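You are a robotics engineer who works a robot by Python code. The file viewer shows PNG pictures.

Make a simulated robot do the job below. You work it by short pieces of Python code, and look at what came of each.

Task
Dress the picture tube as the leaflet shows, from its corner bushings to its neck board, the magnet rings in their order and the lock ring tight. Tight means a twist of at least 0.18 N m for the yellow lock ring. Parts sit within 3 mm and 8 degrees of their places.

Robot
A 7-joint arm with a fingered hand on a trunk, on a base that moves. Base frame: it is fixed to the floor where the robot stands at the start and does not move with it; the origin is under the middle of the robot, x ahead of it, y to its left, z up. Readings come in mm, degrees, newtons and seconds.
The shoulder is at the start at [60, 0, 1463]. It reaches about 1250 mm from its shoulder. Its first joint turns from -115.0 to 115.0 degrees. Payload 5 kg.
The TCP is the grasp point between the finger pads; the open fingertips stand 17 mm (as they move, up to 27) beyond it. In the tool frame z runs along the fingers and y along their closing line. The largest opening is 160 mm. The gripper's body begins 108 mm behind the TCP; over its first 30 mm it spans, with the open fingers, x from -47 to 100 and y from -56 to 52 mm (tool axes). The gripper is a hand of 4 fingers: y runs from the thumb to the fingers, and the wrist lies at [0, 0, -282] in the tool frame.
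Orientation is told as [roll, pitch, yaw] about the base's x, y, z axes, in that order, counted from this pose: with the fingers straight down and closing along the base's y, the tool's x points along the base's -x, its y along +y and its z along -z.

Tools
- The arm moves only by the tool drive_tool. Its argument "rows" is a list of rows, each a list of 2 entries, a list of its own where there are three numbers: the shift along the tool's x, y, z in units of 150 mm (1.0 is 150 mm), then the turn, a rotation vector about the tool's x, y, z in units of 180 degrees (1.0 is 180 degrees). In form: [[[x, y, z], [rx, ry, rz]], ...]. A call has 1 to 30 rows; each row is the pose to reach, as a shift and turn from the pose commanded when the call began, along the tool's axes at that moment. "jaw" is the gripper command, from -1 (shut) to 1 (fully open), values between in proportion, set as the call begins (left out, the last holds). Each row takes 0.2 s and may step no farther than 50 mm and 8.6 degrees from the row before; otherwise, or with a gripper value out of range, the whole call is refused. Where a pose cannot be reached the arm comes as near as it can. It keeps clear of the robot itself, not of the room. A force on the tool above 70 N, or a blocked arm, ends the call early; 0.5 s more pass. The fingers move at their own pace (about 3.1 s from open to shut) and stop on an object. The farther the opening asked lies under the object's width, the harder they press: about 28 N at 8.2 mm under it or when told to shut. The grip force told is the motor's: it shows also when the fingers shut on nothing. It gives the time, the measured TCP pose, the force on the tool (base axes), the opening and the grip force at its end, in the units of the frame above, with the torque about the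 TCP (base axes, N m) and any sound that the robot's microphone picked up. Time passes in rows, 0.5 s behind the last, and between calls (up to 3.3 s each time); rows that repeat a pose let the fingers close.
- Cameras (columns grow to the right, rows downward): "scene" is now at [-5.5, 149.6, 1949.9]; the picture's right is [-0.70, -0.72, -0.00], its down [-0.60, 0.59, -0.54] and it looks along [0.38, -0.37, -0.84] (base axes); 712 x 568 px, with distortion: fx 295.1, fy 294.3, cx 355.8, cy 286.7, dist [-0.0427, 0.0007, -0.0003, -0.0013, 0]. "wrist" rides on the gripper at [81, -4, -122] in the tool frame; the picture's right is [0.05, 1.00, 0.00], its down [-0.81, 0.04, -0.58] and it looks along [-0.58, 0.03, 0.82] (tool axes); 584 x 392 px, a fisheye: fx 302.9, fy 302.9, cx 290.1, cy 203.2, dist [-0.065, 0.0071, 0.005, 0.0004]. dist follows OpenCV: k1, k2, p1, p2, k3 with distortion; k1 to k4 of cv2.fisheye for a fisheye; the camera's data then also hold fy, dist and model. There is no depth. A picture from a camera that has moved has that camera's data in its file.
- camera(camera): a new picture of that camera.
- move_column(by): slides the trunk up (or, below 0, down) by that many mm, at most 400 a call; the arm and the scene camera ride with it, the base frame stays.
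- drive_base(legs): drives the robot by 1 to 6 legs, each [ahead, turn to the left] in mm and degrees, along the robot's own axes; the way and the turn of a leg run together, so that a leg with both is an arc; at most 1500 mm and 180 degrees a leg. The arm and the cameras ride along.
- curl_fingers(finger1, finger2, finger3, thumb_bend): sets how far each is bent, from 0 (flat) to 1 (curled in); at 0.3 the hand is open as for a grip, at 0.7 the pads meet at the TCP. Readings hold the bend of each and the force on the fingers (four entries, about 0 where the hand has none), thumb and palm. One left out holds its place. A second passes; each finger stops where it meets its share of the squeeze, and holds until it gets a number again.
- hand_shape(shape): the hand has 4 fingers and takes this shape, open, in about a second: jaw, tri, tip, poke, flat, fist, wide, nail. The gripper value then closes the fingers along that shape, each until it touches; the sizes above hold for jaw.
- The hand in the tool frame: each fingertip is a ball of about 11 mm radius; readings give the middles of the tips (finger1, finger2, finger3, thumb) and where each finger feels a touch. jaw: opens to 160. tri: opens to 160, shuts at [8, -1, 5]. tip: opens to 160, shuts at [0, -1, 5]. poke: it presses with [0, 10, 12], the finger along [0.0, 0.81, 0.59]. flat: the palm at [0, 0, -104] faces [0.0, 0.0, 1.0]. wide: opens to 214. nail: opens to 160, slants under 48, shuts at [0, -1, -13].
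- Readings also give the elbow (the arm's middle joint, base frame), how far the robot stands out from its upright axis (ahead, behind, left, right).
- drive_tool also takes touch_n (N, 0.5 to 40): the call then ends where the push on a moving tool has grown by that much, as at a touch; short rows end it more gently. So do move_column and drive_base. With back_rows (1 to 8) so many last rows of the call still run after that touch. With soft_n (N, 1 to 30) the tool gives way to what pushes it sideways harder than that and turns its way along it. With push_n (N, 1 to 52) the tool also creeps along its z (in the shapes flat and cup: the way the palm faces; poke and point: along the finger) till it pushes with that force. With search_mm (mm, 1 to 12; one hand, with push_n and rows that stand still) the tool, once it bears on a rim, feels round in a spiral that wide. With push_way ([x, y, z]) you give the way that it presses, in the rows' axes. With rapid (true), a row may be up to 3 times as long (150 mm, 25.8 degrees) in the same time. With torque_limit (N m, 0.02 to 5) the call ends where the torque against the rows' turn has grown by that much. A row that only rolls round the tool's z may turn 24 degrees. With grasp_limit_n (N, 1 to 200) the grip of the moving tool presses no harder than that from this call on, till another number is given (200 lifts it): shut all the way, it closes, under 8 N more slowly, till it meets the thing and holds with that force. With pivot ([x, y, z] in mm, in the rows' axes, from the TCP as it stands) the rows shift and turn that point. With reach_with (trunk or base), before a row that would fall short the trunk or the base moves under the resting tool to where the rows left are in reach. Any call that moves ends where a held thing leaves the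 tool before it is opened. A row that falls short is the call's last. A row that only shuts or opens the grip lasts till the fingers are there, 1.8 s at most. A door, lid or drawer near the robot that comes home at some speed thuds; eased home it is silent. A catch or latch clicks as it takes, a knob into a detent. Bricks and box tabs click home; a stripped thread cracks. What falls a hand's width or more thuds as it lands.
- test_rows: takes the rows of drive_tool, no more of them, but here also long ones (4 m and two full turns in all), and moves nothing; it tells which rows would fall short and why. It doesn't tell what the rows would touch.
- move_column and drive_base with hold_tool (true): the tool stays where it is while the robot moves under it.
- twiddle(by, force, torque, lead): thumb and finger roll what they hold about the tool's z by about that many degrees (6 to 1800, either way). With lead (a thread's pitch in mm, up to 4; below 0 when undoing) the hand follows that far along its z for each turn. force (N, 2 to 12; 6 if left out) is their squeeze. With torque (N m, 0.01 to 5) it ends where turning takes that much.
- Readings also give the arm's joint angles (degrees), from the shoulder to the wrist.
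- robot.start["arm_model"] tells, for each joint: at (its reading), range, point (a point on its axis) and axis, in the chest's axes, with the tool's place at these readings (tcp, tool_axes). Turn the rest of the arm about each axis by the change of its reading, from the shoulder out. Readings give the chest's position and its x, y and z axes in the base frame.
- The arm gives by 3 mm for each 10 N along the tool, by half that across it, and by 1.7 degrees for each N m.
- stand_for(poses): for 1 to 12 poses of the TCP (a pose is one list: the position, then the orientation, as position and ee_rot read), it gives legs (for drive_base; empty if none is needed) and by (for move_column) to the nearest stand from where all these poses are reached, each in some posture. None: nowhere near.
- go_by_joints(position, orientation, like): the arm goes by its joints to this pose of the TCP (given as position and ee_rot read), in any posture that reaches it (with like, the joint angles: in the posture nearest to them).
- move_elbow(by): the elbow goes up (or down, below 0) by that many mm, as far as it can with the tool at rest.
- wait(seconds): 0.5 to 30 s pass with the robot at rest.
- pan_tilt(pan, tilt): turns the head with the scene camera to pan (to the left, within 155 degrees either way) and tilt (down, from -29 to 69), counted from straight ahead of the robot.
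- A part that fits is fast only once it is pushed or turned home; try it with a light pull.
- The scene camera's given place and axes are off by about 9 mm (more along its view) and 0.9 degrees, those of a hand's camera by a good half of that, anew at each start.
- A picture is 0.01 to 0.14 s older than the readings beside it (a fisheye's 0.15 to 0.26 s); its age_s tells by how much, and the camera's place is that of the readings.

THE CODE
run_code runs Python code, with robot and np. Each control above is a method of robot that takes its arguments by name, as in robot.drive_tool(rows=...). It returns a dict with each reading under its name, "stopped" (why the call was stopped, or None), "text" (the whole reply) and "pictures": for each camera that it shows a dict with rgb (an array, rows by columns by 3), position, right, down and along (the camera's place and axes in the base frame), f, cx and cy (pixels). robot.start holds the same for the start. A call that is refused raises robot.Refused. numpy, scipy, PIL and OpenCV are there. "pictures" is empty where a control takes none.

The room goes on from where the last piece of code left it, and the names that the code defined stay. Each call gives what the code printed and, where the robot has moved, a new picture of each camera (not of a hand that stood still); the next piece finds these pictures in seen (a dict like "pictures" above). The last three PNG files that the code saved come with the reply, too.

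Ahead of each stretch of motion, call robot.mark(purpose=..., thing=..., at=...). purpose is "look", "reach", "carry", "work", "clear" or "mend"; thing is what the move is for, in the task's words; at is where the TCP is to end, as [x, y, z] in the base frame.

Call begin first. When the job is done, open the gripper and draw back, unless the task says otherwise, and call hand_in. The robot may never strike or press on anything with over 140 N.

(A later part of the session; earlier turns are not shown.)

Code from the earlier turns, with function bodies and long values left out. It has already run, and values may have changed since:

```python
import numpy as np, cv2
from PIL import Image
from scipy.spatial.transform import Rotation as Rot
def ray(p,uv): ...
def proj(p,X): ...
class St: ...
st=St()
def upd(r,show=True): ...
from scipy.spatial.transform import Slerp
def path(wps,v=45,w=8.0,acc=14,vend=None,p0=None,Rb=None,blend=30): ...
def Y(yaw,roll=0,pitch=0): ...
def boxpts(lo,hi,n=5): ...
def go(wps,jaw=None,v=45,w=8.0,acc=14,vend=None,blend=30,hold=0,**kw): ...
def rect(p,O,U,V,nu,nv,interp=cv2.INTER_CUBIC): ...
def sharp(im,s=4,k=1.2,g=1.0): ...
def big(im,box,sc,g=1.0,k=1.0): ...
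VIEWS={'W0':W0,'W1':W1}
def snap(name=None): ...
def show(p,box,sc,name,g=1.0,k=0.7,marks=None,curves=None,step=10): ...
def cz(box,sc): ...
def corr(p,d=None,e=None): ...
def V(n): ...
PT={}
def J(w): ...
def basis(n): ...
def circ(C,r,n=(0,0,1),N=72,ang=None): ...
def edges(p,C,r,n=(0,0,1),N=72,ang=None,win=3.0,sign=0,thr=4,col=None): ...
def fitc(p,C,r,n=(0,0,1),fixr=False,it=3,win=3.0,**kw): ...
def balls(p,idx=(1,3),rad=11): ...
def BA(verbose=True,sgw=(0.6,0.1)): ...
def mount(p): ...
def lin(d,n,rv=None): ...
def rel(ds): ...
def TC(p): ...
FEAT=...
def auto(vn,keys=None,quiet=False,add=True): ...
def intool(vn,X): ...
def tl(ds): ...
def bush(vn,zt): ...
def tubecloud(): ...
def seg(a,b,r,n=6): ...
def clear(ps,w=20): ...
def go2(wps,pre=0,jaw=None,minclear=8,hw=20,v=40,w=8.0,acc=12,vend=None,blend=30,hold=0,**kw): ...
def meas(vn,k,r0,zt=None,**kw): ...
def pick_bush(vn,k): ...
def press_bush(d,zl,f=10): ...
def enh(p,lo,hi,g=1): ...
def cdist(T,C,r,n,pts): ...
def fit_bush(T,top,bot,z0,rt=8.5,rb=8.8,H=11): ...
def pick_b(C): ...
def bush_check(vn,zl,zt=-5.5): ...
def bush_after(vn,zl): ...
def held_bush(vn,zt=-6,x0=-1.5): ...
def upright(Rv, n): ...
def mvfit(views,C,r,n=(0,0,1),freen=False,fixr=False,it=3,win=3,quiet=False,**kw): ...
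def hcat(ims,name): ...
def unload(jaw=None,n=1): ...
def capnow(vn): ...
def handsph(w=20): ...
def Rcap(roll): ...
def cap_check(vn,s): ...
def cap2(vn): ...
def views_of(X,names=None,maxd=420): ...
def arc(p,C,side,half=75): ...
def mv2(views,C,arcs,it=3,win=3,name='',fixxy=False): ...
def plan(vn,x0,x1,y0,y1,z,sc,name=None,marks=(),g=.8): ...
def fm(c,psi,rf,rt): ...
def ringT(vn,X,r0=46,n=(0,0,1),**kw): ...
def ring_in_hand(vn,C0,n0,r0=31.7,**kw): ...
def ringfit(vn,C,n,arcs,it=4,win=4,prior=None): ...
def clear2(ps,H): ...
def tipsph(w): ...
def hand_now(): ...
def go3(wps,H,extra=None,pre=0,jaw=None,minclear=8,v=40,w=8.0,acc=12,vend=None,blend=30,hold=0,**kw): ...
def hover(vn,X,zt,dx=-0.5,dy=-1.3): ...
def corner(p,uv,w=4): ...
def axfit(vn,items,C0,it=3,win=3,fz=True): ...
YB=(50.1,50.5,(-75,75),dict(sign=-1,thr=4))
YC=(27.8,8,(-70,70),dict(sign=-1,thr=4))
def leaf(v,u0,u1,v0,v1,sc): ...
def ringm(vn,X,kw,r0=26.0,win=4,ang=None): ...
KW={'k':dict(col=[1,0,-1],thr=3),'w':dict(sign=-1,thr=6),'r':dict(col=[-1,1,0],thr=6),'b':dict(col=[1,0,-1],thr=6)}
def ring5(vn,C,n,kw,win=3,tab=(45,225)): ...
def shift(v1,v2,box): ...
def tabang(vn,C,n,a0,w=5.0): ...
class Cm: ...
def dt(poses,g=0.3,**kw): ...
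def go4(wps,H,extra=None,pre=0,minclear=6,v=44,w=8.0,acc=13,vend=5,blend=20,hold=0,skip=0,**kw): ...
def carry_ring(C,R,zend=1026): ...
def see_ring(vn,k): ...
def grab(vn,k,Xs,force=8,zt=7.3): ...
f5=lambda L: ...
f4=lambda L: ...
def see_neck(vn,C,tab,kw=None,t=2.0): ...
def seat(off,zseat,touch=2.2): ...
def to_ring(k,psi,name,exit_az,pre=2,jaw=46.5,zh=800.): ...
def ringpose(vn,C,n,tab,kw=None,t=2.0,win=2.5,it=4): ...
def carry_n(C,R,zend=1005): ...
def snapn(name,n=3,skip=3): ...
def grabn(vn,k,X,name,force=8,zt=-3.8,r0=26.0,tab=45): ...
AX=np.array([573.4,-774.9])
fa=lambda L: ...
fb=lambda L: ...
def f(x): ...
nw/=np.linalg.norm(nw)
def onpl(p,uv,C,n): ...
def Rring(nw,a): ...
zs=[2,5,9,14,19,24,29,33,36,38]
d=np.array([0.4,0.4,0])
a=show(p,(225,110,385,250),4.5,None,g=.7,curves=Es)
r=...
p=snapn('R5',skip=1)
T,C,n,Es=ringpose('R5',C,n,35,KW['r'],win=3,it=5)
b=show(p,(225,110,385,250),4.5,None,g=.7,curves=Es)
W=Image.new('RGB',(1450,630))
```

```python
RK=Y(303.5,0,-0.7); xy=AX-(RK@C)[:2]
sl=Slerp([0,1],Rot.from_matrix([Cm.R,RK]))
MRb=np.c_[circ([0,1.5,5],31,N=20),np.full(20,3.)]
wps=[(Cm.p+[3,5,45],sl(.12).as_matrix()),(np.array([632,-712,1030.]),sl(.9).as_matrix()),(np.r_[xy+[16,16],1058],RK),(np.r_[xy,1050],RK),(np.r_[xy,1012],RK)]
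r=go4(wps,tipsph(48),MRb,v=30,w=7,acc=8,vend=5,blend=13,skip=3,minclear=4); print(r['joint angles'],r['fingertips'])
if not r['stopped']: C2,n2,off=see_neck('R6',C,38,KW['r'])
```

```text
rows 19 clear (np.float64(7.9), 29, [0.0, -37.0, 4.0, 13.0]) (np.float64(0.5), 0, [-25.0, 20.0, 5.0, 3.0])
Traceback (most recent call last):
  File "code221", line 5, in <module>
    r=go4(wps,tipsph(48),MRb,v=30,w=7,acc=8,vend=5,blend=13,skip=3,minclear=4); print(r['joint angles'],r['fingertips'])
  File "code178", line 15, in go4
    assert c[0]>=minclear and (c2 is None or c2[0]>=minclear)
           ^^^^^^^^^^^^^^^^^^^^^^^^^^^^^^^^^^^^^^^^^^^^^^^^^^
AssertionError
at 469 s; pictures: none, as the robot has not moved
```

```python
def ringsph(C,tab):
    P=circ(np.array(C)+[0,0,1],23,N=24)
    if tab is not None: P=np.vstack([P]+[circ(np.array(C)+[0,0,1],31,N=2,ang=(a-4,a+4)) for a in (tab,tab+180)])
    return np.c_[P,np.full(len(P),3.)]
r=go4(wps,tipsph(48),ringsph(C,38),v=30,w=7,acc=8,vend=5,blend=13,skip=3,minclear=3); print(r['joint angles'],r['fingertips'])
if not r['stopped']: C2,n2,off=see_neck('R6',C,38,KW['r'])
```

```text
rows 19 clear (np.float64(7.9), 29, [0.0, -37.0, 4.0, 13.0]) (np.float64(5.2), 0, [-20.0, 13.0, 5.0, 3.0])
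t 473.6 p [571.6, -774.5, 1010.9] e [-0.1, -0.6, -56.4] F [0.2, 0.2, 0.2] T [-0.02, 0.0, -0.02] w 46.0 g 6.6 stop None
   ff [0.0, 4.9, 0.0, 0.0, 4.9, 0.0] 
[47.9, 46.0, 54.9, 106.4, -47.7, 53.3, -33.9] [[29.7, 94.3, 4.3], [-1.0, 35.1, 6.2], [-29.9, 94.9, 4.4], [0.2, -35.2, 4.2]]
R6 [0.1 1.3 3.8] [0.02, -0.001, 1.0] 0.27 [30, 30, 30, 30, 30, 20, 28]
R6 axis [-1.3, 2.32, 68.85] res 0.12 [40, 33]
axis at ring [-2.   2.2  3.8] offset [-2.09, 0.87, -0.0] tabs (np.float64(39.5), np.float64(84.1)) axis in readings [ 574.5 -775.  1007.1]
at 474 s; pictures: scene, wrist, a.png
```

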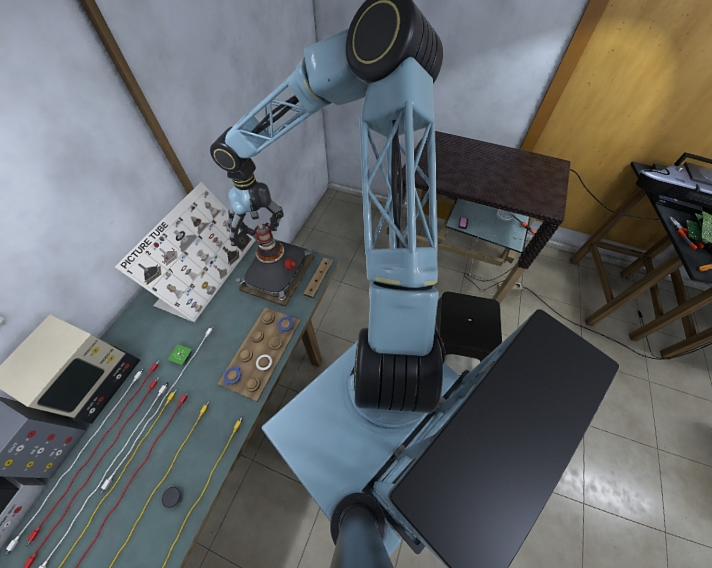

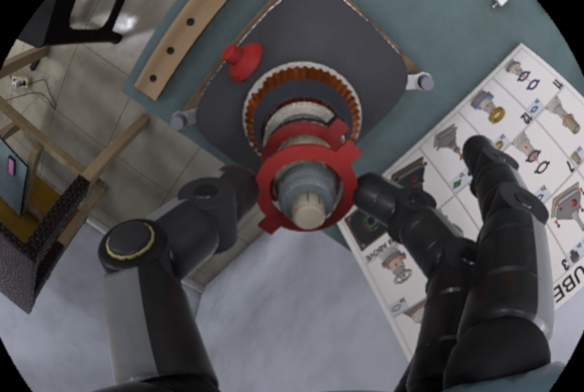

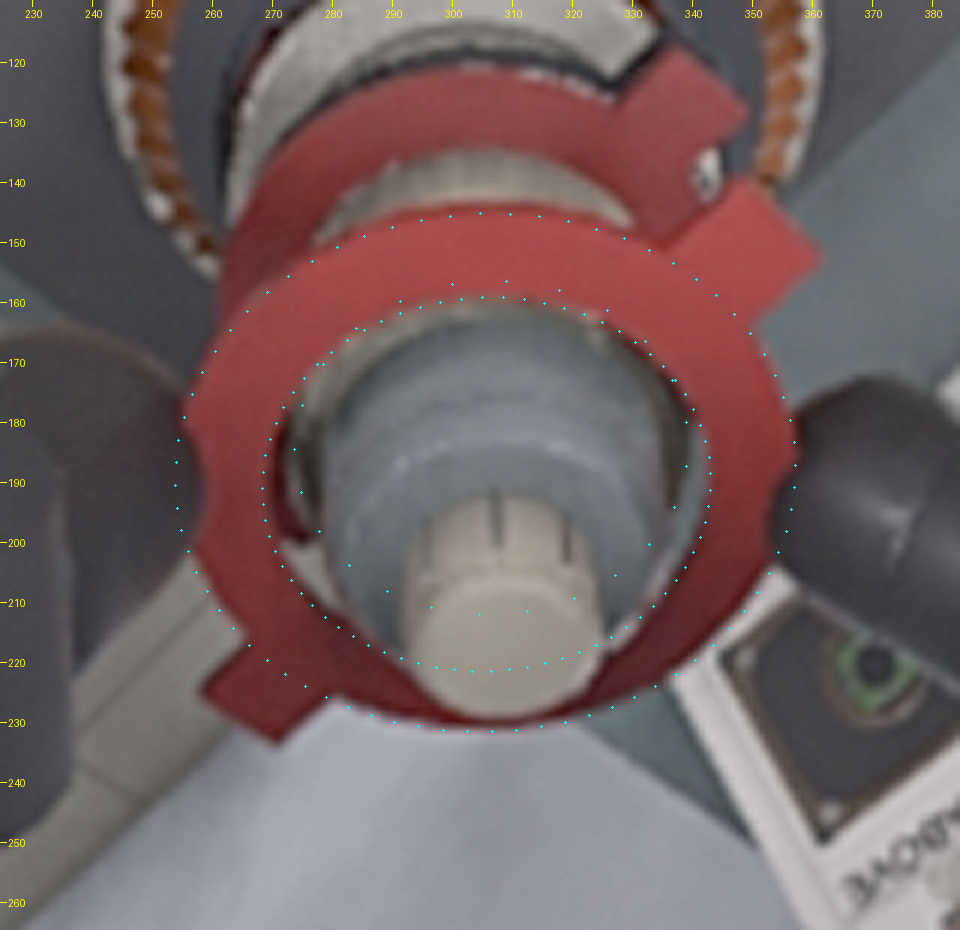

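```python
Cm.R=Rot.from_euler('z',1.0,degrees=True).as_matrix()@Cm.R if False else Cm.R
r=seat([-1.45,0.6],979.5,touch=2.5); print(st.R.T@np.array(r['ft_force']))
C2,n2,off=see_neck('R7',C2,39,KW['r'])
```

```text
t 476.4 p [572.8, -776.4, 984.7] e [-0.1, -0.8, -56.4] F [-2.7, 0.1, 7.6] T [0.0, -0.04, 0.01] w 41.5 g 6.7 stop stopped in row 12: the force on the tool changed by as much as was asked; the commanded pose now lies on the row's line, as far along as the tool got
   ff [0.0, 5.9, 0.0, 0.1, 6.5, 0.0] 
[ 1.5 -2.2 -7.6]
R7 [0.7 0.7 0.7] [-0.062, 0.225, 1.0] 0.14 [20, 22, 0, 28, 30, 0, 0]
R7 axis [1.02, 1.34, 42.01] res 0.18 [40, 35]
axis at ring [0.4 1.3 0.7] offset [-0.22, 0.59, 0.0] tabs (np.float64(45.25), np.float64(79.4)) axis in readings [ 573.6 -775.3  984. ]
at 476 s; pictures: scene, wrist, a.png
```

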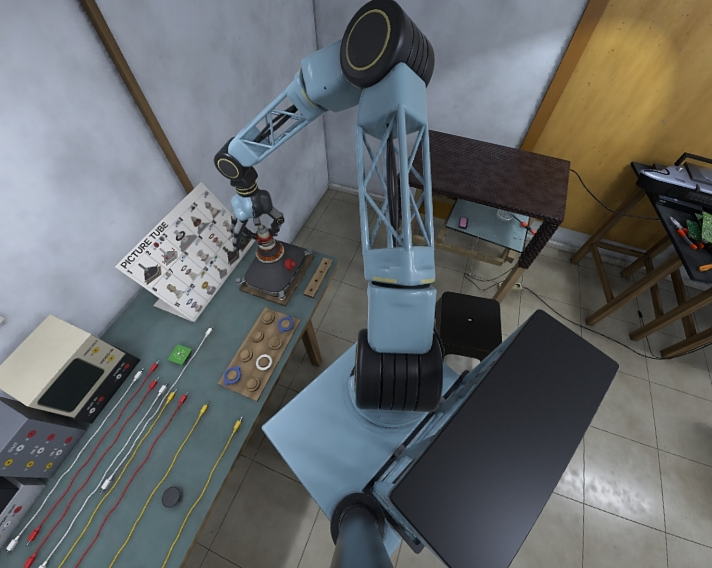

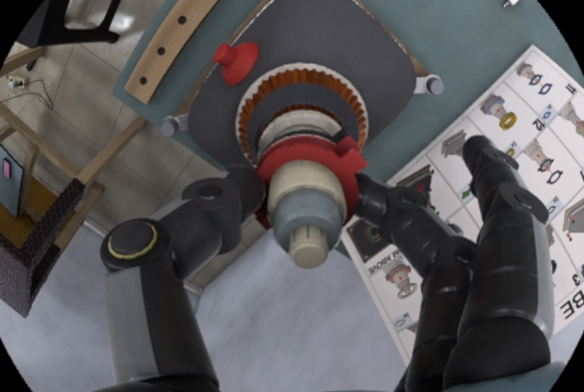

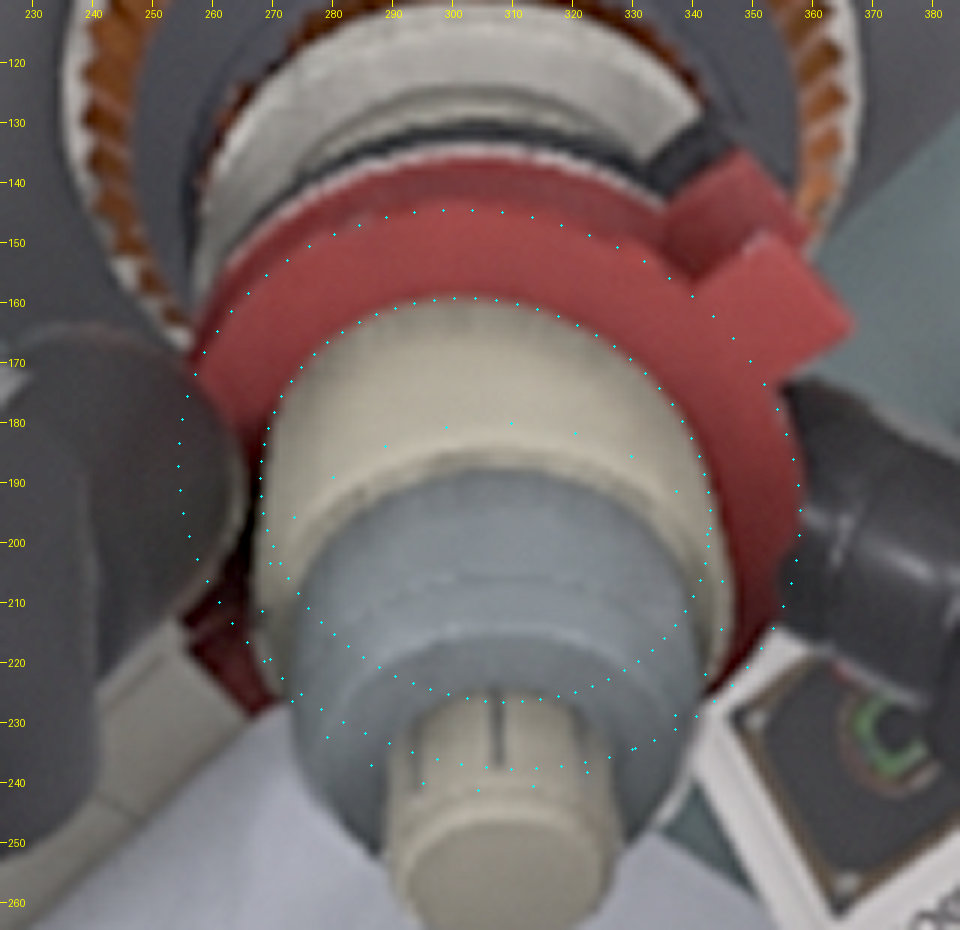

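```python
import inspect
p=V('R7'); show(p,(200,110,410,290),5,'a.png',g=.7)
```

```text
at 476 s; pictures: a.png
```

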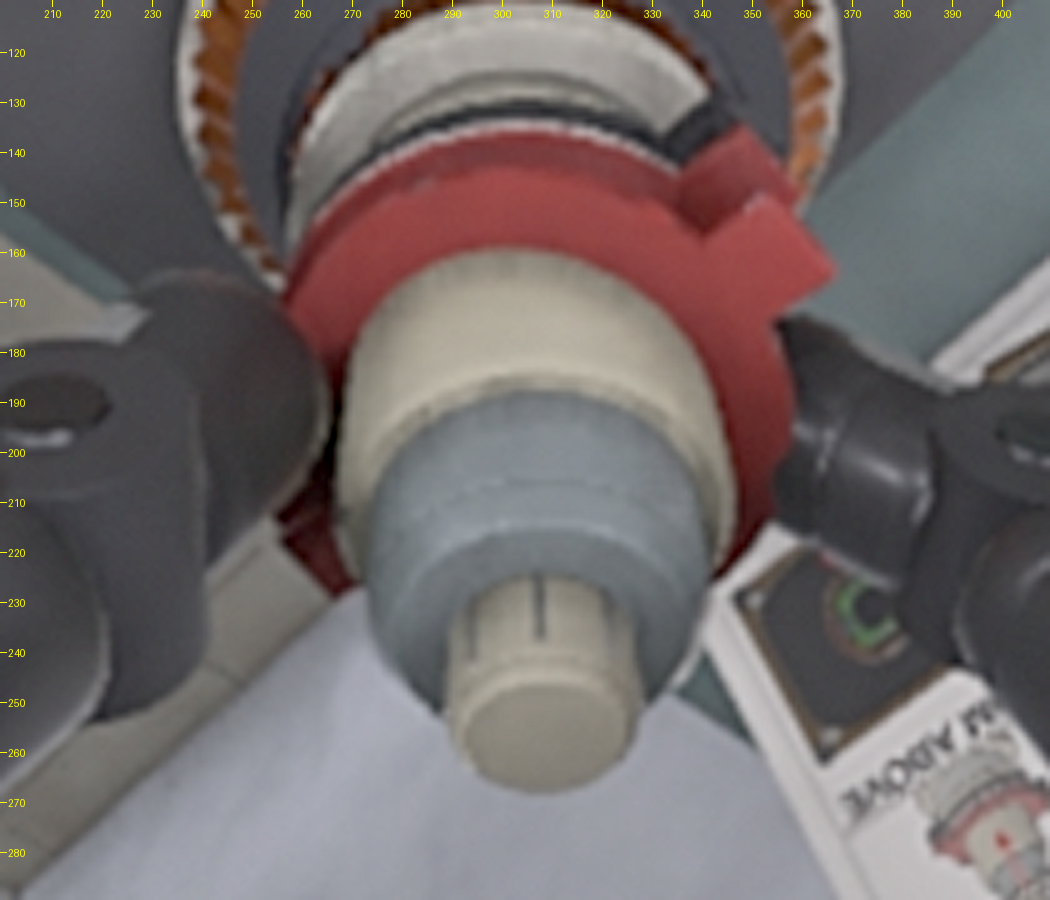

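```python
robot.mark(purpose='clear',thing='second red ring',at=[573,-776,988])
r=dt([(Cm.p+[0,0,z],Cm.R) for z in (1.5,2.5,2.5,3,3)],jaw=J(66),g=0); print(r['fingertips'])
p=snapn('R8',skip=1); show(p,(200,100,410,280),5,'a.png',g=.7)
```

```text
t 477.9 p [572.7, -776.6, 984.6] e [-0.1, -0.7, -56.4] F [-0.9, -0.1, -0.3] T [0.03, -0.01, 0.02] w 65.6 g 0.0 stop None
   ff [0.0, 0.1, 0.1, 0.0, 0.0, 0.0] 
[[30.3, 118.8, -10.8], [-0.3, 43.3, 5.7], [-30.2, 121.2, -12.0], [0.1, -45.1, 3.5]]
at 478 s; pictures: scene, wrist, a.png
```

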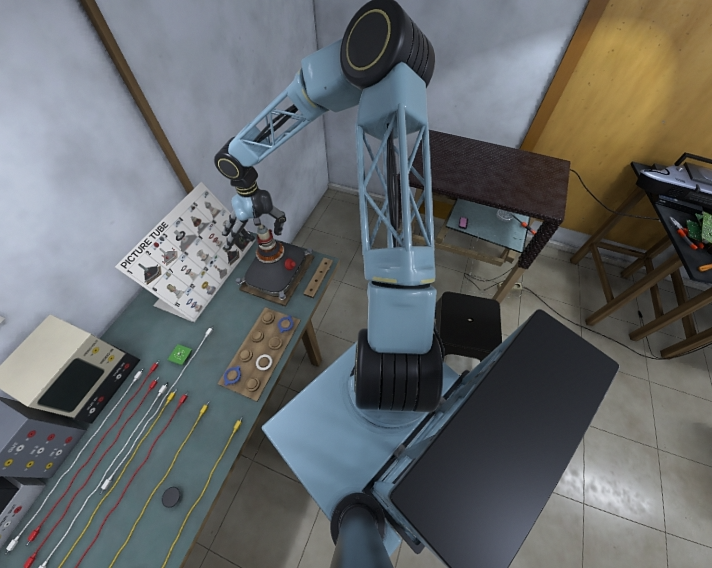

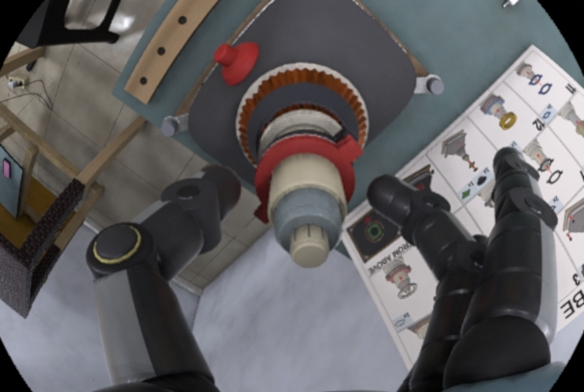

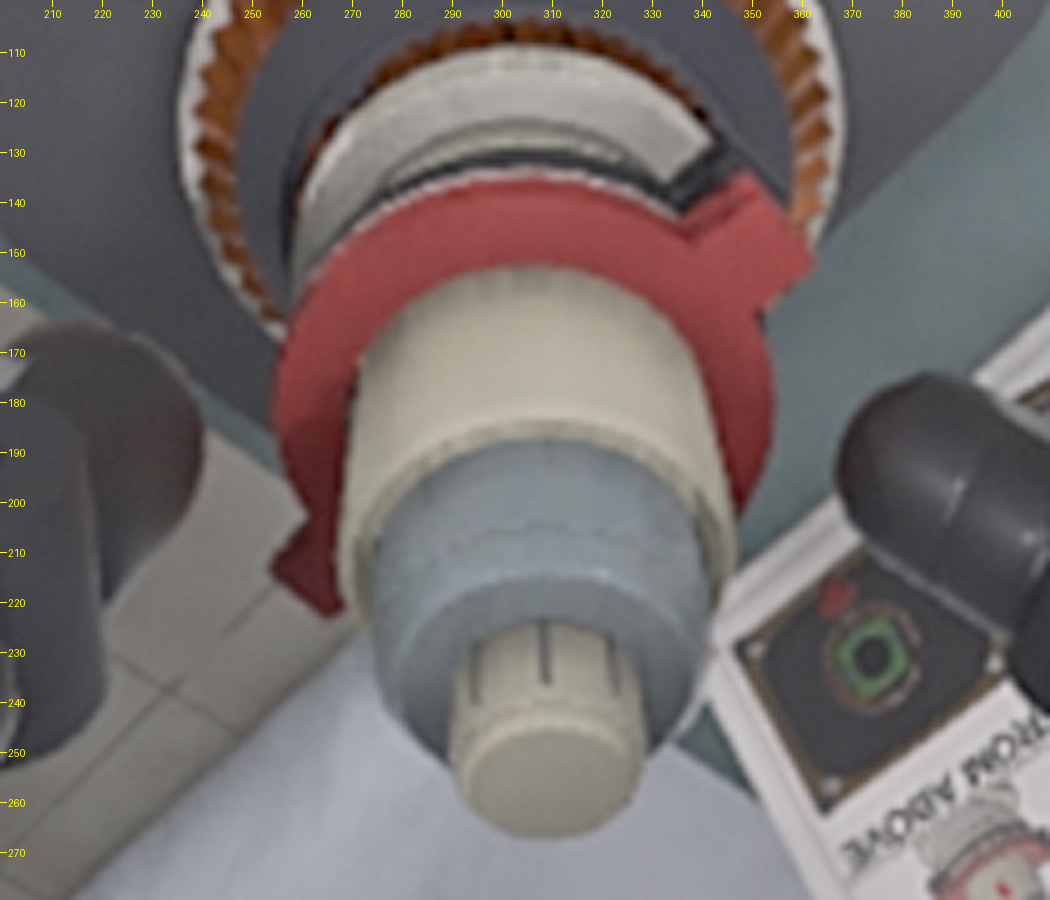

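```python
vn='R8'; p=VIEWS[vn]; T=TC(p); nt=p['tR'].T@[0,0,-1.]
Ca,Es=axfit(vn,[YB,YC],[*(st.R.T@np.r_[AX-st.p[:2],942-st.p[2]])[:2],st.p[2]-942])
print('axis readings',st.p+st.R@Ca)
C0=Ca-nt*(975-942)
T,C,n,Es=ringfit(vn,C0,nt,[(25.8,0,(-35,28),KW['r']),(25.8,0,(-120,-35),KW['r']),(25.8,0,(65,115),KW['r'])],win=3)
print(st.p+st.R@C, nt)
print(tabang(vn,C,nt,42))
cur=[]
def tabout(C,n,a):
    u,v,nn=basis(n); P=[]
    for sg in (0,180):
        e=np.cos(np.radians(a+sg))*u+np.sin(np.radians(a+sg))*v; t=np.cross(nn,e)
        P+=[C+e*rr+t*s*5 for rr in np.arange(26,34.1,1) for s in(-1,1)]+[C+e*34+t*s for s in np.arange(-5,5.1,1)]
    return np.array(P)
a=(303.6-180-85.5)
print('wanted tool angle',a)
show(p,(240,110,380,235),8,'a.png',g=.7,curves=[proj(T,circ(C,25.8,nt)),proj(T,tabout(C,nt,a))])
```

```text
R8 axis [1.22, 1.6, 42.01] res 0.15 [40, 35]
axis readings [ 573.6 -775.2  942.6]
R8 [ 1.6  0.7 10.2] [-0.101, 0.044, 1.0] 0.09 [30, 30, 29]
[ 572.5 -775.   974.4] [0. 0. 1.]
(np.float64(46.5), np.float64(77.1))
wanted tool angle 38.10000000000002
at 478 s; pictures: a.png
```

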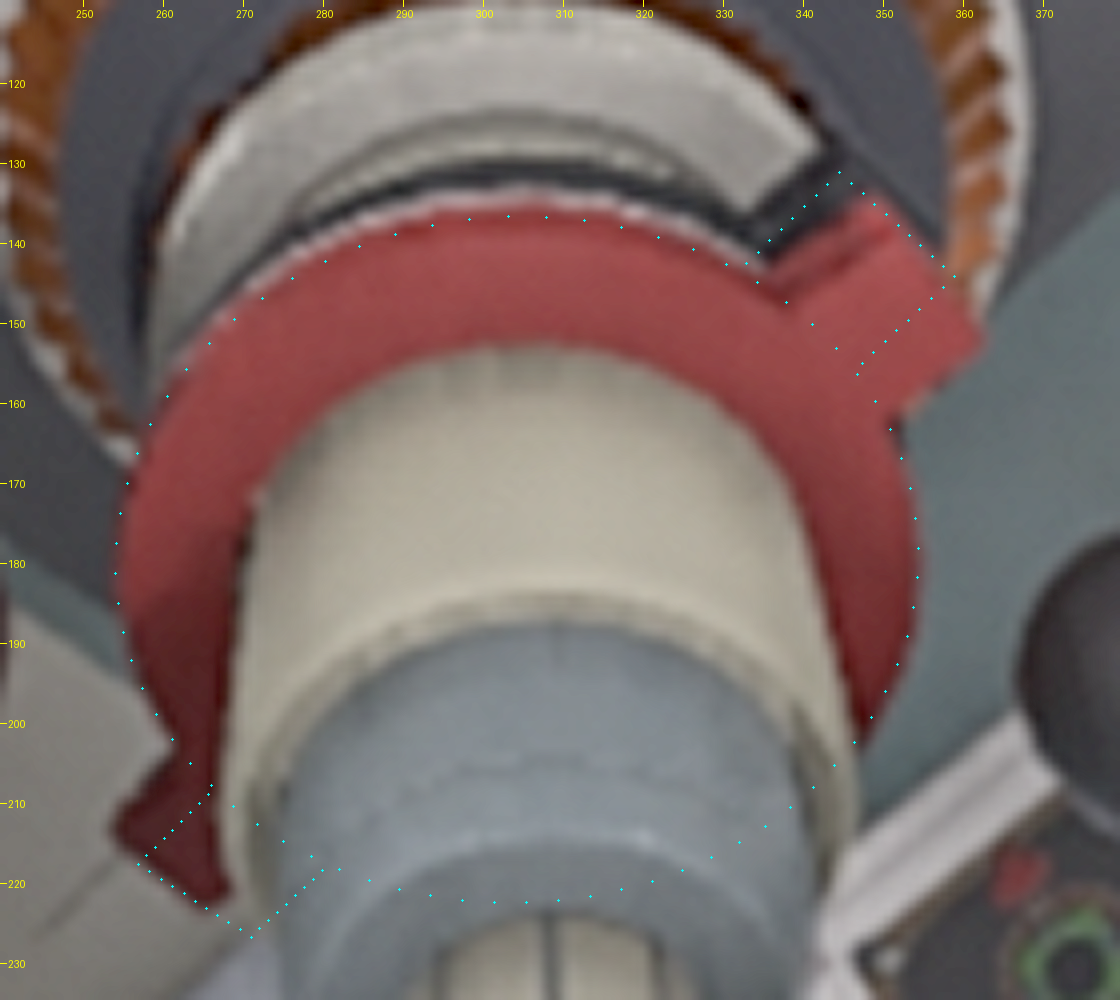

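```python
Cr=C.copy()
def edge_angle(uvs,dz,side,Cc):
    d=ray(T,np.array(uvs,float)); o=T['position']; P0=Cc+nt*dz; X=o+d*(((P0-o)@nt)/(d@nt))[:,None]-P0
    u,v,nn=basis(nt); x=X@u; y=X@v; r=np.hypot(x,y); a=np.degrees(np.arctan2(y,x)-side*np.arcsin(5/r))
    return r.round(1),(303.6-180-a).round(1)
Cc=Ca-nt*(Ca[2]-C[2])
print('red2 left',edge_angle([(339,149),(351,139.5)],0,-1,Cr),'right',edge_angle([(352,161),(362.3,152)],0,1,Cr))
print('red1 left',edge_angle([(336,144),(347,134.3)],3,-1,Cr))
print('black left',edge_angle([(331,137),(342,128)],11.5,-1,Cc))
print(Cc,Cr)
show(p,(320,115,375,170),18,'a.png',g=.6)
```

```text
red2 left (array([25.5, 33.1]), array([75. , 76.1])) right (array([26.8, 33.6]), array([76.3, 77.9]))
red1 left (array([25.8, 33.1]), array([79. , 79.8]))
black left (array([25.2, 32.5]), array([84.2, 83.2]))
[ 0.8  1.5 10.2] [ 1.6  0.7 10.2]
at 478 s; pictures: a.png
```

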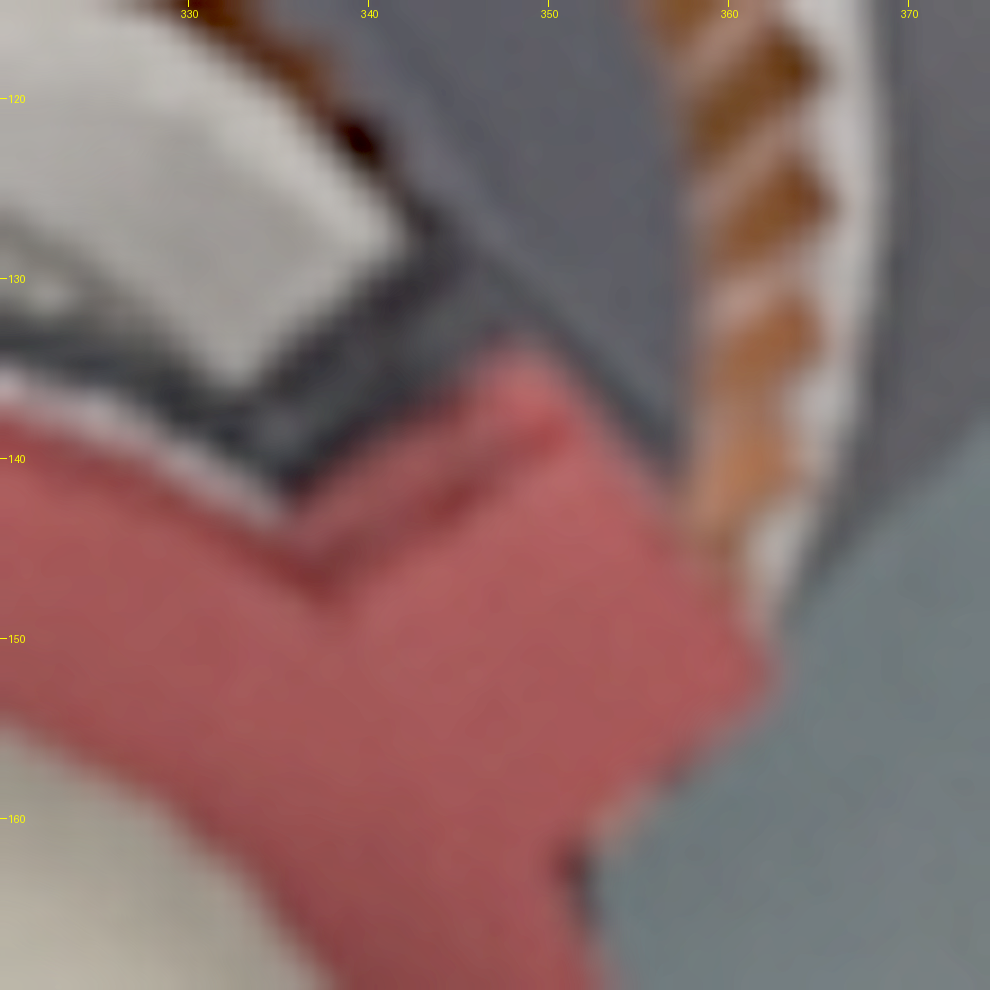

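```python
robot.mark(purpose='mend',thing='red rings, tabs in line',at=[573.4,-775,978])
Cm.p=st.p.copy(); Cm.R=st.R.copy()
tgt=np.array([573.3,-775.3,978.3])
ps=[(Cm.p+(tgt-Cm.p)*f,Y(a)) for f,a in ((.3,305),(.7,308.5),(1,313),(1,318),(1,322.5),(1,326),(1,328.3),(1,329.3))]
print(clear2(ps,tipsph(57)))
r=dt(ps,jaw=J(57),g=0); print(r['fingertips'])
vn='R9'; p=snapn(vn,skip=1); T=TC(p); nt=p['tR'].T@[0,0,-1.]
Ca,Es=axfit(vn,[YB,YC],[*(st.R.T@np.r_[AX-st.p[:2],942-st.p[2]])[:2],st.p[2]-942])
T,C,n,Es=ringfit(vn,Ca-nt*(974.4-942),nt,[(25.8,0,(-70,0),KW['r']),(25.8,0,(-120,-70),KW['r']),(25.8,0,(5,45),KW['r'])],win=3)
print(st.p+st.R@C); print(tabang(vn,C,nt,64))
show(p,(230,110,390,235),7,'a.png',g=.7,curves=[proj(T,circ(C,25.8,nt)),proj(T,tabout(C,nt,st.r['ee_rot'][2]%360-180-85.5))])
```

```text
(np.float64(2.3), 6, [0.0, 40.0, 6.0, 11.0])
t 480.0 p [573.4, -774.7, 979.2] e [0.0, -0.1, -31.1] F [-0.3, 0.8, 0.8] T [-0.05, -0.04, 0.02] w 58.1 g 0.1 stop None
   ff [0.0, 0.0, 0.0, 0.0, 0.0, 0.1] 
[[30.3, 125.1, -15.0], [0.1, 38.8, 5.8], [-30.1, 123.0, -13.1], [-0.3, -42.2, 3.9]]
R9 axis [-0.05, 0.7, 36.44] res 0.14 [40, 39]
R9 [ 5.1  1.3 -0.2] [-1.444, 0.008, 1.0] 0.12 [30, 19, 30]
[ 569.7 -770.9  979.3]
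(np.float64(64.0), np.float64(84.9))
at 480 s; pictures: scene, wrist, a.png
```

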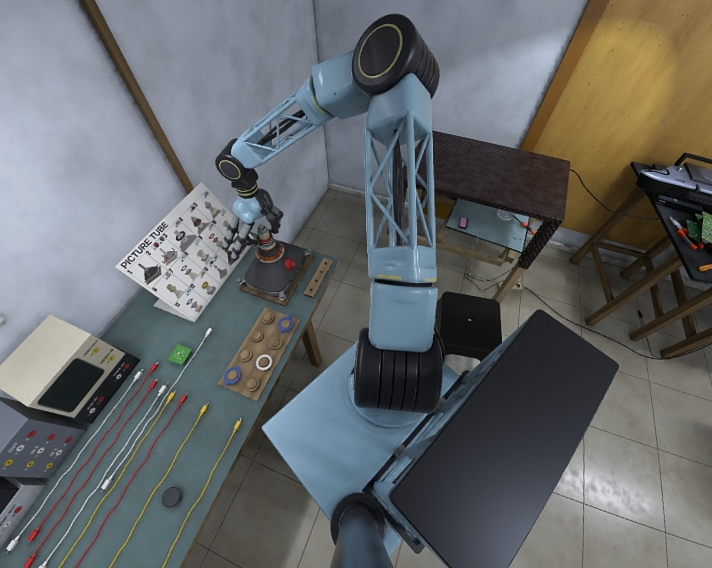

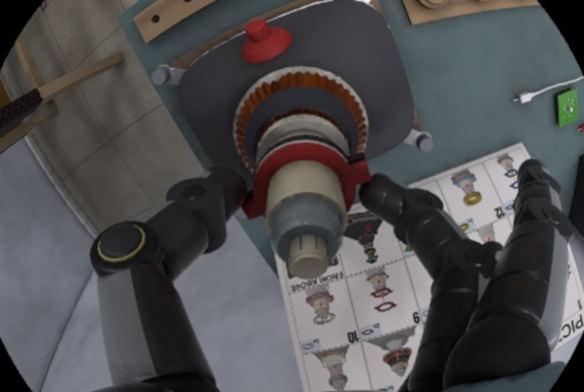

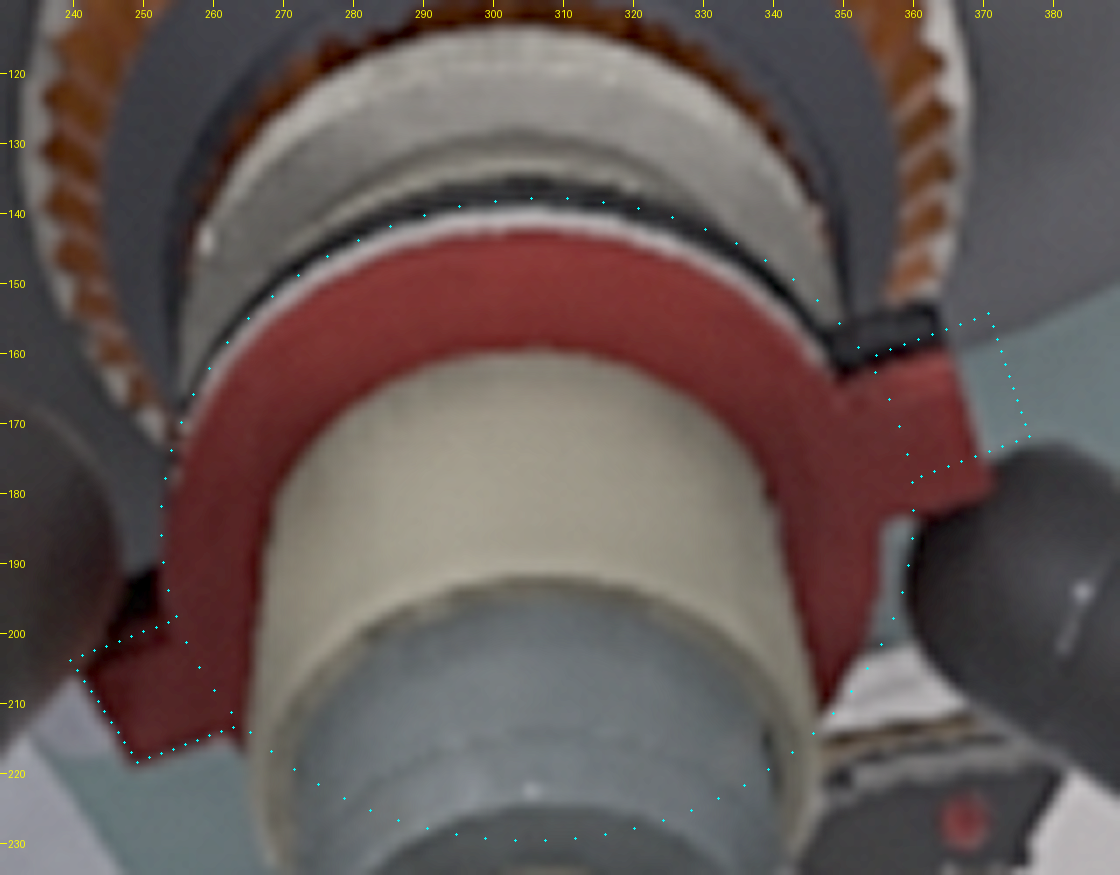

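```python
def stackring(vn,ztop,kw,r=25.8,a0=None):
    p=VIEWS[vn]; T=TC(p); nt=p['tR'].T@[0,0,-1.]
    Ca,Es=axfit(vn,[YB,YC],[*(st.R.T@np.r_[AX-st.p[:2],942-st.p[2]])[:2],st.p[2]-942])
    psi=st.r['ee_rot'][2]%360; a=((psi-180-85.5+90)%180)-90 if a0 is None else a0
    arcs=[(s,min(s+20,100)) for s in range(-100,100,20) if min(abs((s+10-a+90)%180-90),99)>24]
    C,Es=axfit(vn,[(r,0,ar,kw) for ar in arcs]+[(18.5 if r<26 else 18.2,0,(-70,70),dict(thr=5))],Ca-nt*(ztop-942),fz=False)
    print('top',(st.p+st.R@C).round(1),'axis',(st.p+st.R@Ca).round(1)); return T,C,nt,a
T,C,nt,a=stackring('R9',974.4,KW['r'])
print(tabang('R9',C,nt,a))
show(VIEWS['R9'],(230,110,390,235),7,'a.png',g=.7,curves=[proj(T,circ(C,25.8,nt)),proj(T,tabout(C,nt,a))])
```

```text
R9 axis [-0.05, 0.7, 36.44] res 0.14 [40, 39]
R9 axis [0.86, 0.7, 4.94] res 0.16 [39, 40, 40, 40, 40, 40, 40, 40, 3]
top [ 573.  -773.7  974.3] axis [ 573.9 -774.2  942.8]
(np.float64(63.64999999999998), np.float64(85.3))
at 480 s; pictures: a.png
```

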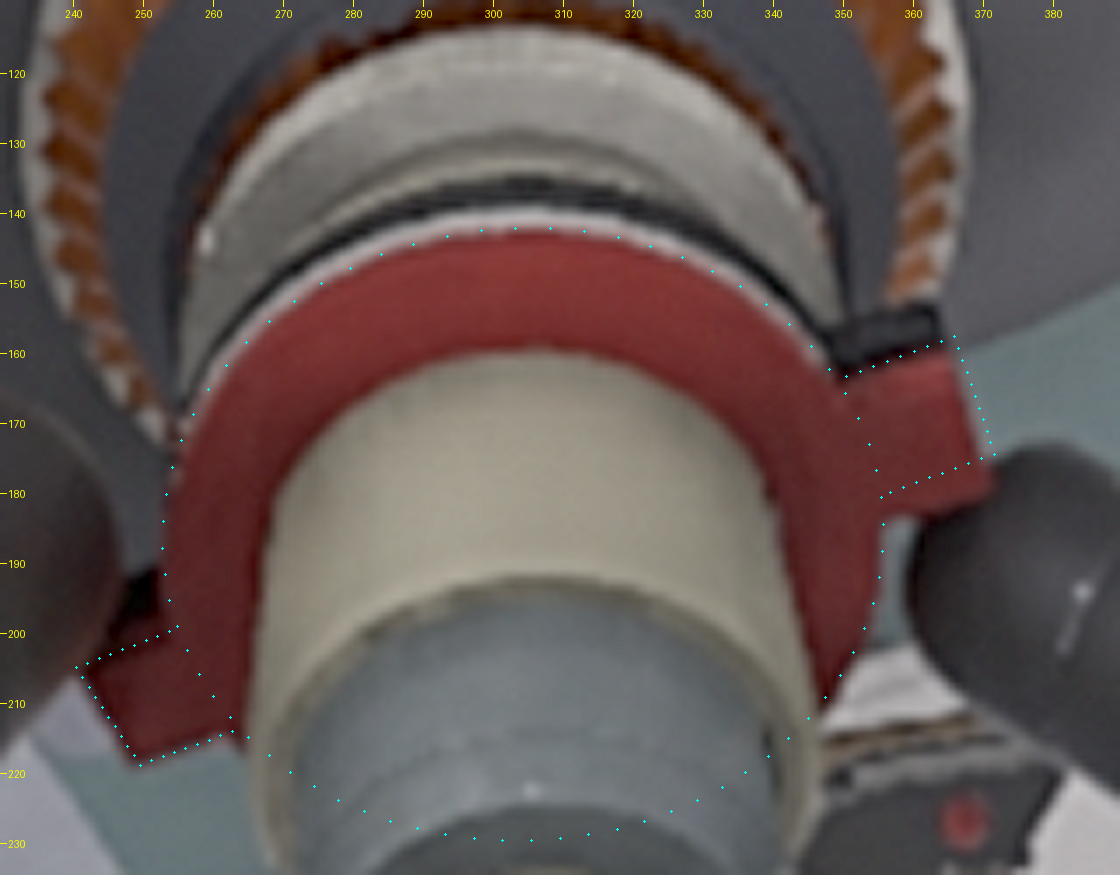

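```python
print(PT['w2'],[k for k in FEAT])
robot.mark(purpose='clear',thing='second red ring',at=[573,-775,979])
r=upd(robot.hand_shape(shape='nail')); print(r['fingertips'])
Cm.p=st.p.copy(); Cm.R=st.R.copy()
k='w2'; psi=283
robot.mark(purpose='reach',thing='second white spacer',at=[*PT[k][:2].round(1),774])
p0=Cm.p; R=Y(psi); sl=Slerp([0,1],Rot.from_matrix([Cm.R,R])); Rm=lambda t:sl(t).as_matrix()
tgt=np.r_[PT[k][:2],800.]; e=np.array([np.cos(np.radians(125)),np.sin(np.radians(125)),0])
P2=p0+e*75+[0,0,6]; u=P2-tgt; u[2]=0; u/=np.linalg.norm(u)
ps=path([(P2,Rm(.05)),(tgt+u*35+[0,0,85],Rm(.88)),(tgt+[0,0,34],R),(tgt,R)],v=44,acc=11,vend=6,blend=14,p0=Cm.p,Rb=Cm.R)
cs=[]
for i,q in enumerate(ps):
    w=max(46.5,160-52*.2*(i+2)); cs.append(min(float(clear2([q],tipsph(w))[0]),float(clear2([q],tipsph(min(160,w+35)))[0])))
print(len(ps),cs); assert min(cs)>8
r=dt(ps,jaw=J(46.5)); print(r['joint angles'],r['fingertips'])
A,Xs=see_ring('T0',k)
```

```text
[ 461.7 -423.1  777.4] ['lugFR', 'w2', 'h1', 'bl1', 'bl2', 'h2', 'h3', 'h4', 'bNL']
t 481.0 p [573.4, -774.6, 979.0] e [0.1, -0.2, -31.0] F [0.7, 0.1, 0.3] T [0.01, 0.0, 0.01] w 158.0 g 0.0 stop None
[[30.3, 125.1, -15.0], [-0.1, 85.6, 6.7], [-30.1, 123.0, -13.1], [0.2, -90.0, 4.9]]
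14 [39.6, 31.9, 37.0, 58.3, 88.3, 106.2, 105.1, 122.1, 151.6, 183.4, 197.6, 191.2, 186.2, 184.7]
t 484.3 p [462.4, -423.8, 801.7] e [-0.2, 0.0, -77.0] F [-0.3, 0.6, -0.6] T [0.02, -0.01, -0.01] w 47.9 g 0.1 stop None
   ff [0.0, 0.0, 0.0, 0.0, 0.0, 0.0] 
[5.2, 49.2, 29.6, 138.9, -99.8, 22.4, 72.9] [[30.3, 125.1, -15.0], [0.0, 33.7, -12.5], [-30.2, 124.5, -15.1], [0.2, -35.5, -13.9]]
T0 ring [0.05, 0.27, 23.54] r 25.98 res 0.07 72 -> by size [-0.01, 0.27, 23.64]
at 484 s; pictures: scene, wrist, a.png
```

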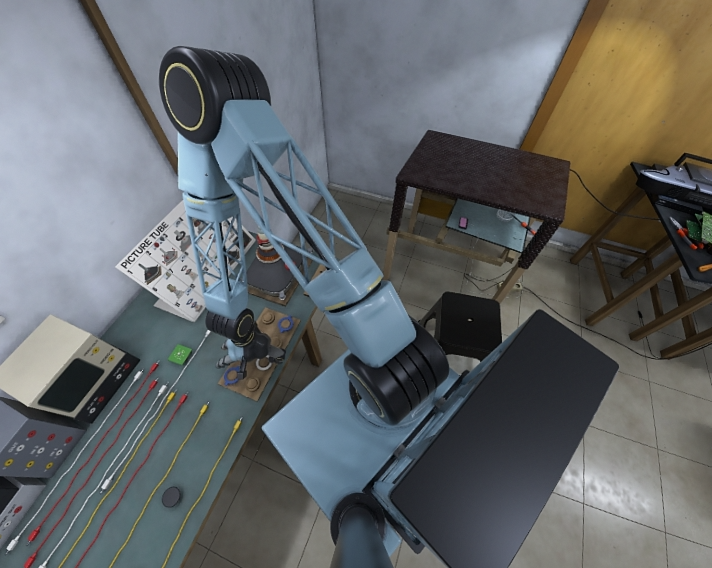

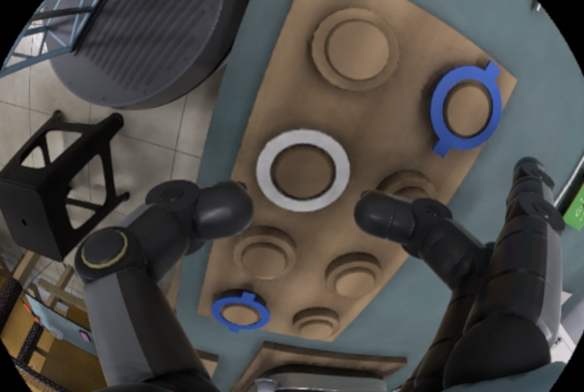

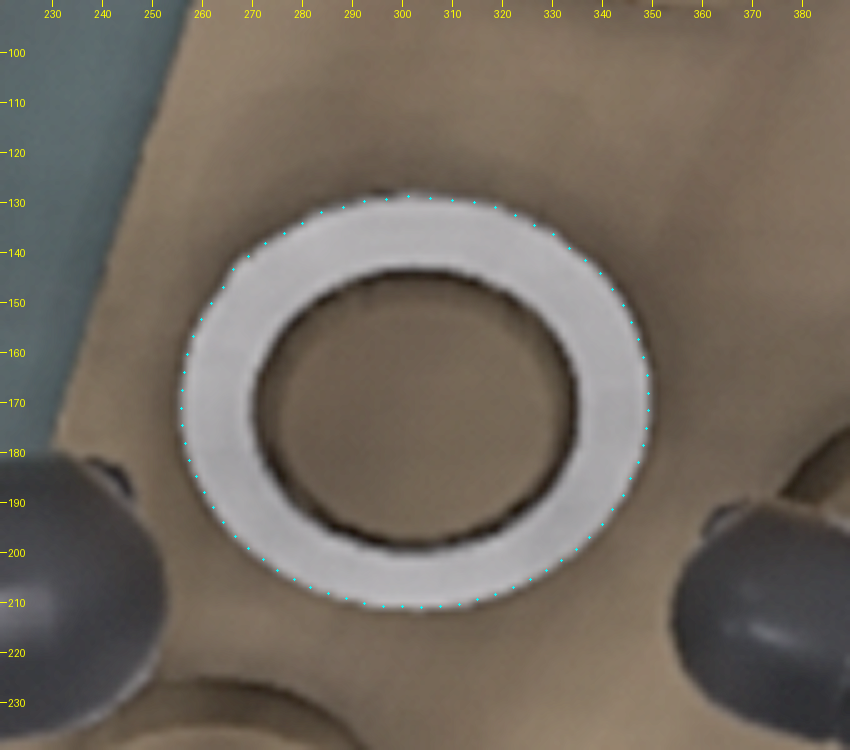

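```python
C,n=grabn('T1','w2',Xs,'second white spacer',force=6,zt=-3.8,r0=26.1,tab=None)
```

```text
t 485.5 p [462.2, -422.4, 772.4] e [-0.2, 0.0, -77.0] F [-1.2, 0.8, -0.2] T [0.0, -0.04, 0.0] w 47.9 g 0.0 stop None
   ff [0.0, 0.1, 0.0, 0.1, 0.0, 0.0] 
T1a ring [-0.19, 0.25, -3.8] r 25.92 res 0.09 70 -> by size [-0.74, 0.31, -2.99]
t 487.0 p [462.3, -422.8, 773.2] e [0.2, 0.0, -77.3] F [3.0, -1.1, 3.4] T [0.06, -0.12, -0.18] w 39.1 g 5.2 stop None
   ff [3.2, 6.4, 0.0, 0.1, 6.7, 0.1] 
[[29.3, 114.3, -6.9], [-0.9, 29.1, -11.9], [-29.6, 107.3, -1.9], [0.1, -34.6, -13.8]]
T1b ring [-0.37, -1.27, -3.8] r 25.89 res 0.08 58 -> by size [-1.02, -1.22, -2.86]
t 488.3 p [462.8, -423.2, 786.0] e [0.2, 0.0, -77.2] F [1.4, -0.9, 1.3] T [0.07, -0.13, -0.09] w 38.6 g 4.8 stop None
   ff [1.6, 6.9, 0.0, 0.0, 6.6, 0.0] 
[[29.6, 107.0, -2.4], [-0.9, 29.1, -11.9], [-30.8, 103.8, 0.3], [0.1, -34.6, -13.8]]
T1 [-0.9 -1.2 -2.9] [0.003, -0.002, 1.0] 0.2 [30, 30, 30, 30, 30, 30]
at 488 s; pictures: scene, wrist, a.png
```

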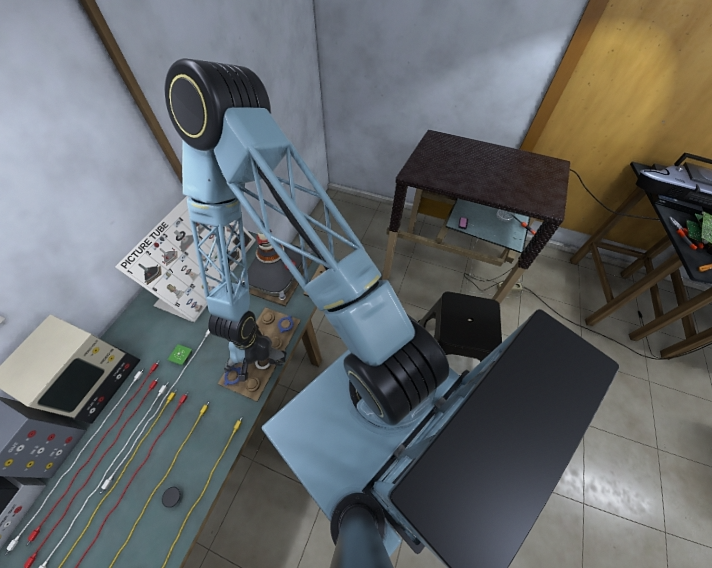

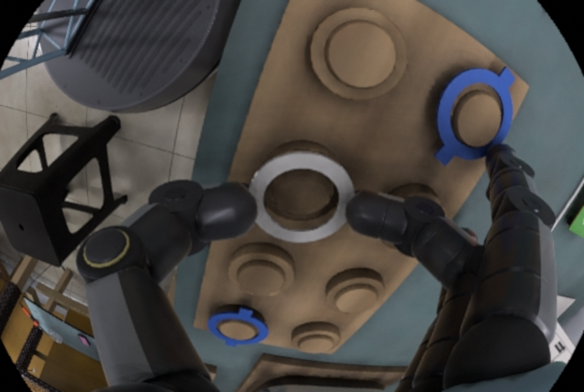

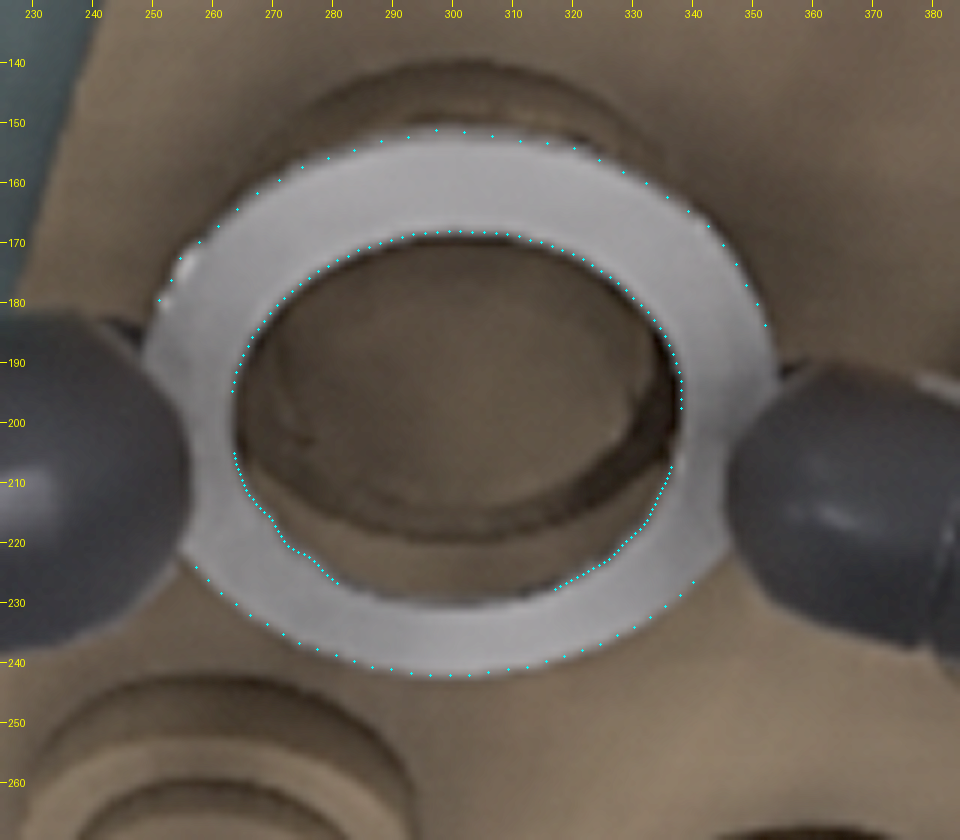

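```python
I1=show(VIEWS['T0'],(410,40,560,200),4,None,g=.7); I2=show(VIEWS['T1b'],(410,40,560,200),4,None,g=.7); I3=show(VIEWS['T1'],(410,40,560,200),4,None,g=.7)
I=Image.new('RGB',(1800,640)); I.paste(I1,(0,0)); I.paste(I2,(600,0)); I.paste(I3,(1200,0)); I.save('a.png')
print(st.p+st.R@np.array(st.r['fingertips'][0]), PT['bl2'], st.r['text'])
```

```text
[ 560.6 -370.6  788.8] [ 539.5 -355.4  777.1] time_s: 488.3
position: [462.8, -423.2, 786.0]
ee_rot: [0.2, 0.0, -77.2]
ft_force: [1.4, -0.9, 1.3]
torque: [0.07, -0.13, -0.09]
grip_width: 38.6
grip_force: 4.8
shape: nail
bend: [0.17, 0.65, 0.19, 0.5]
finger forces: [1.6, 6.9, 0.0, 0.0, 6.6, 0.0]
fingertips: [[29.6, 107.0, -2.4], [-0.9, 29.1, -11.9], [-30.8, 103.8, 0.3], [0.1, -34.6, -13.8]]
touch: [[31.8, 104.7, 6.9], [1.1, 22.6, -2.2], -, [-0.8, -26.6, -2.8]]
joint angles: [5.6, 51.8, 29.7, 138.3, -104.3, 23.7, 76.7]
elbow: [416.9, -598.9, 1490.1]
joints allow a turn about the tool's z of: [100.0, -310.0]
trunk travel left (down, up): [-569.0, 421.0]
robot x, y, heading: [18.7, -341.5, -30.0]
stands out: [560.0, 310.0, 350.0, 350.0]
chest position: [15.4, -343.2, 1215.3]
chest axes: [[0.8666, -0.499, -0.0002], [0.499, 0.8666, -0.0001], [0.0002, 0.0, 1.0]]
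head pan, tilt: [-44.3, 57.6]
at 488 s; pictures: a.png
```

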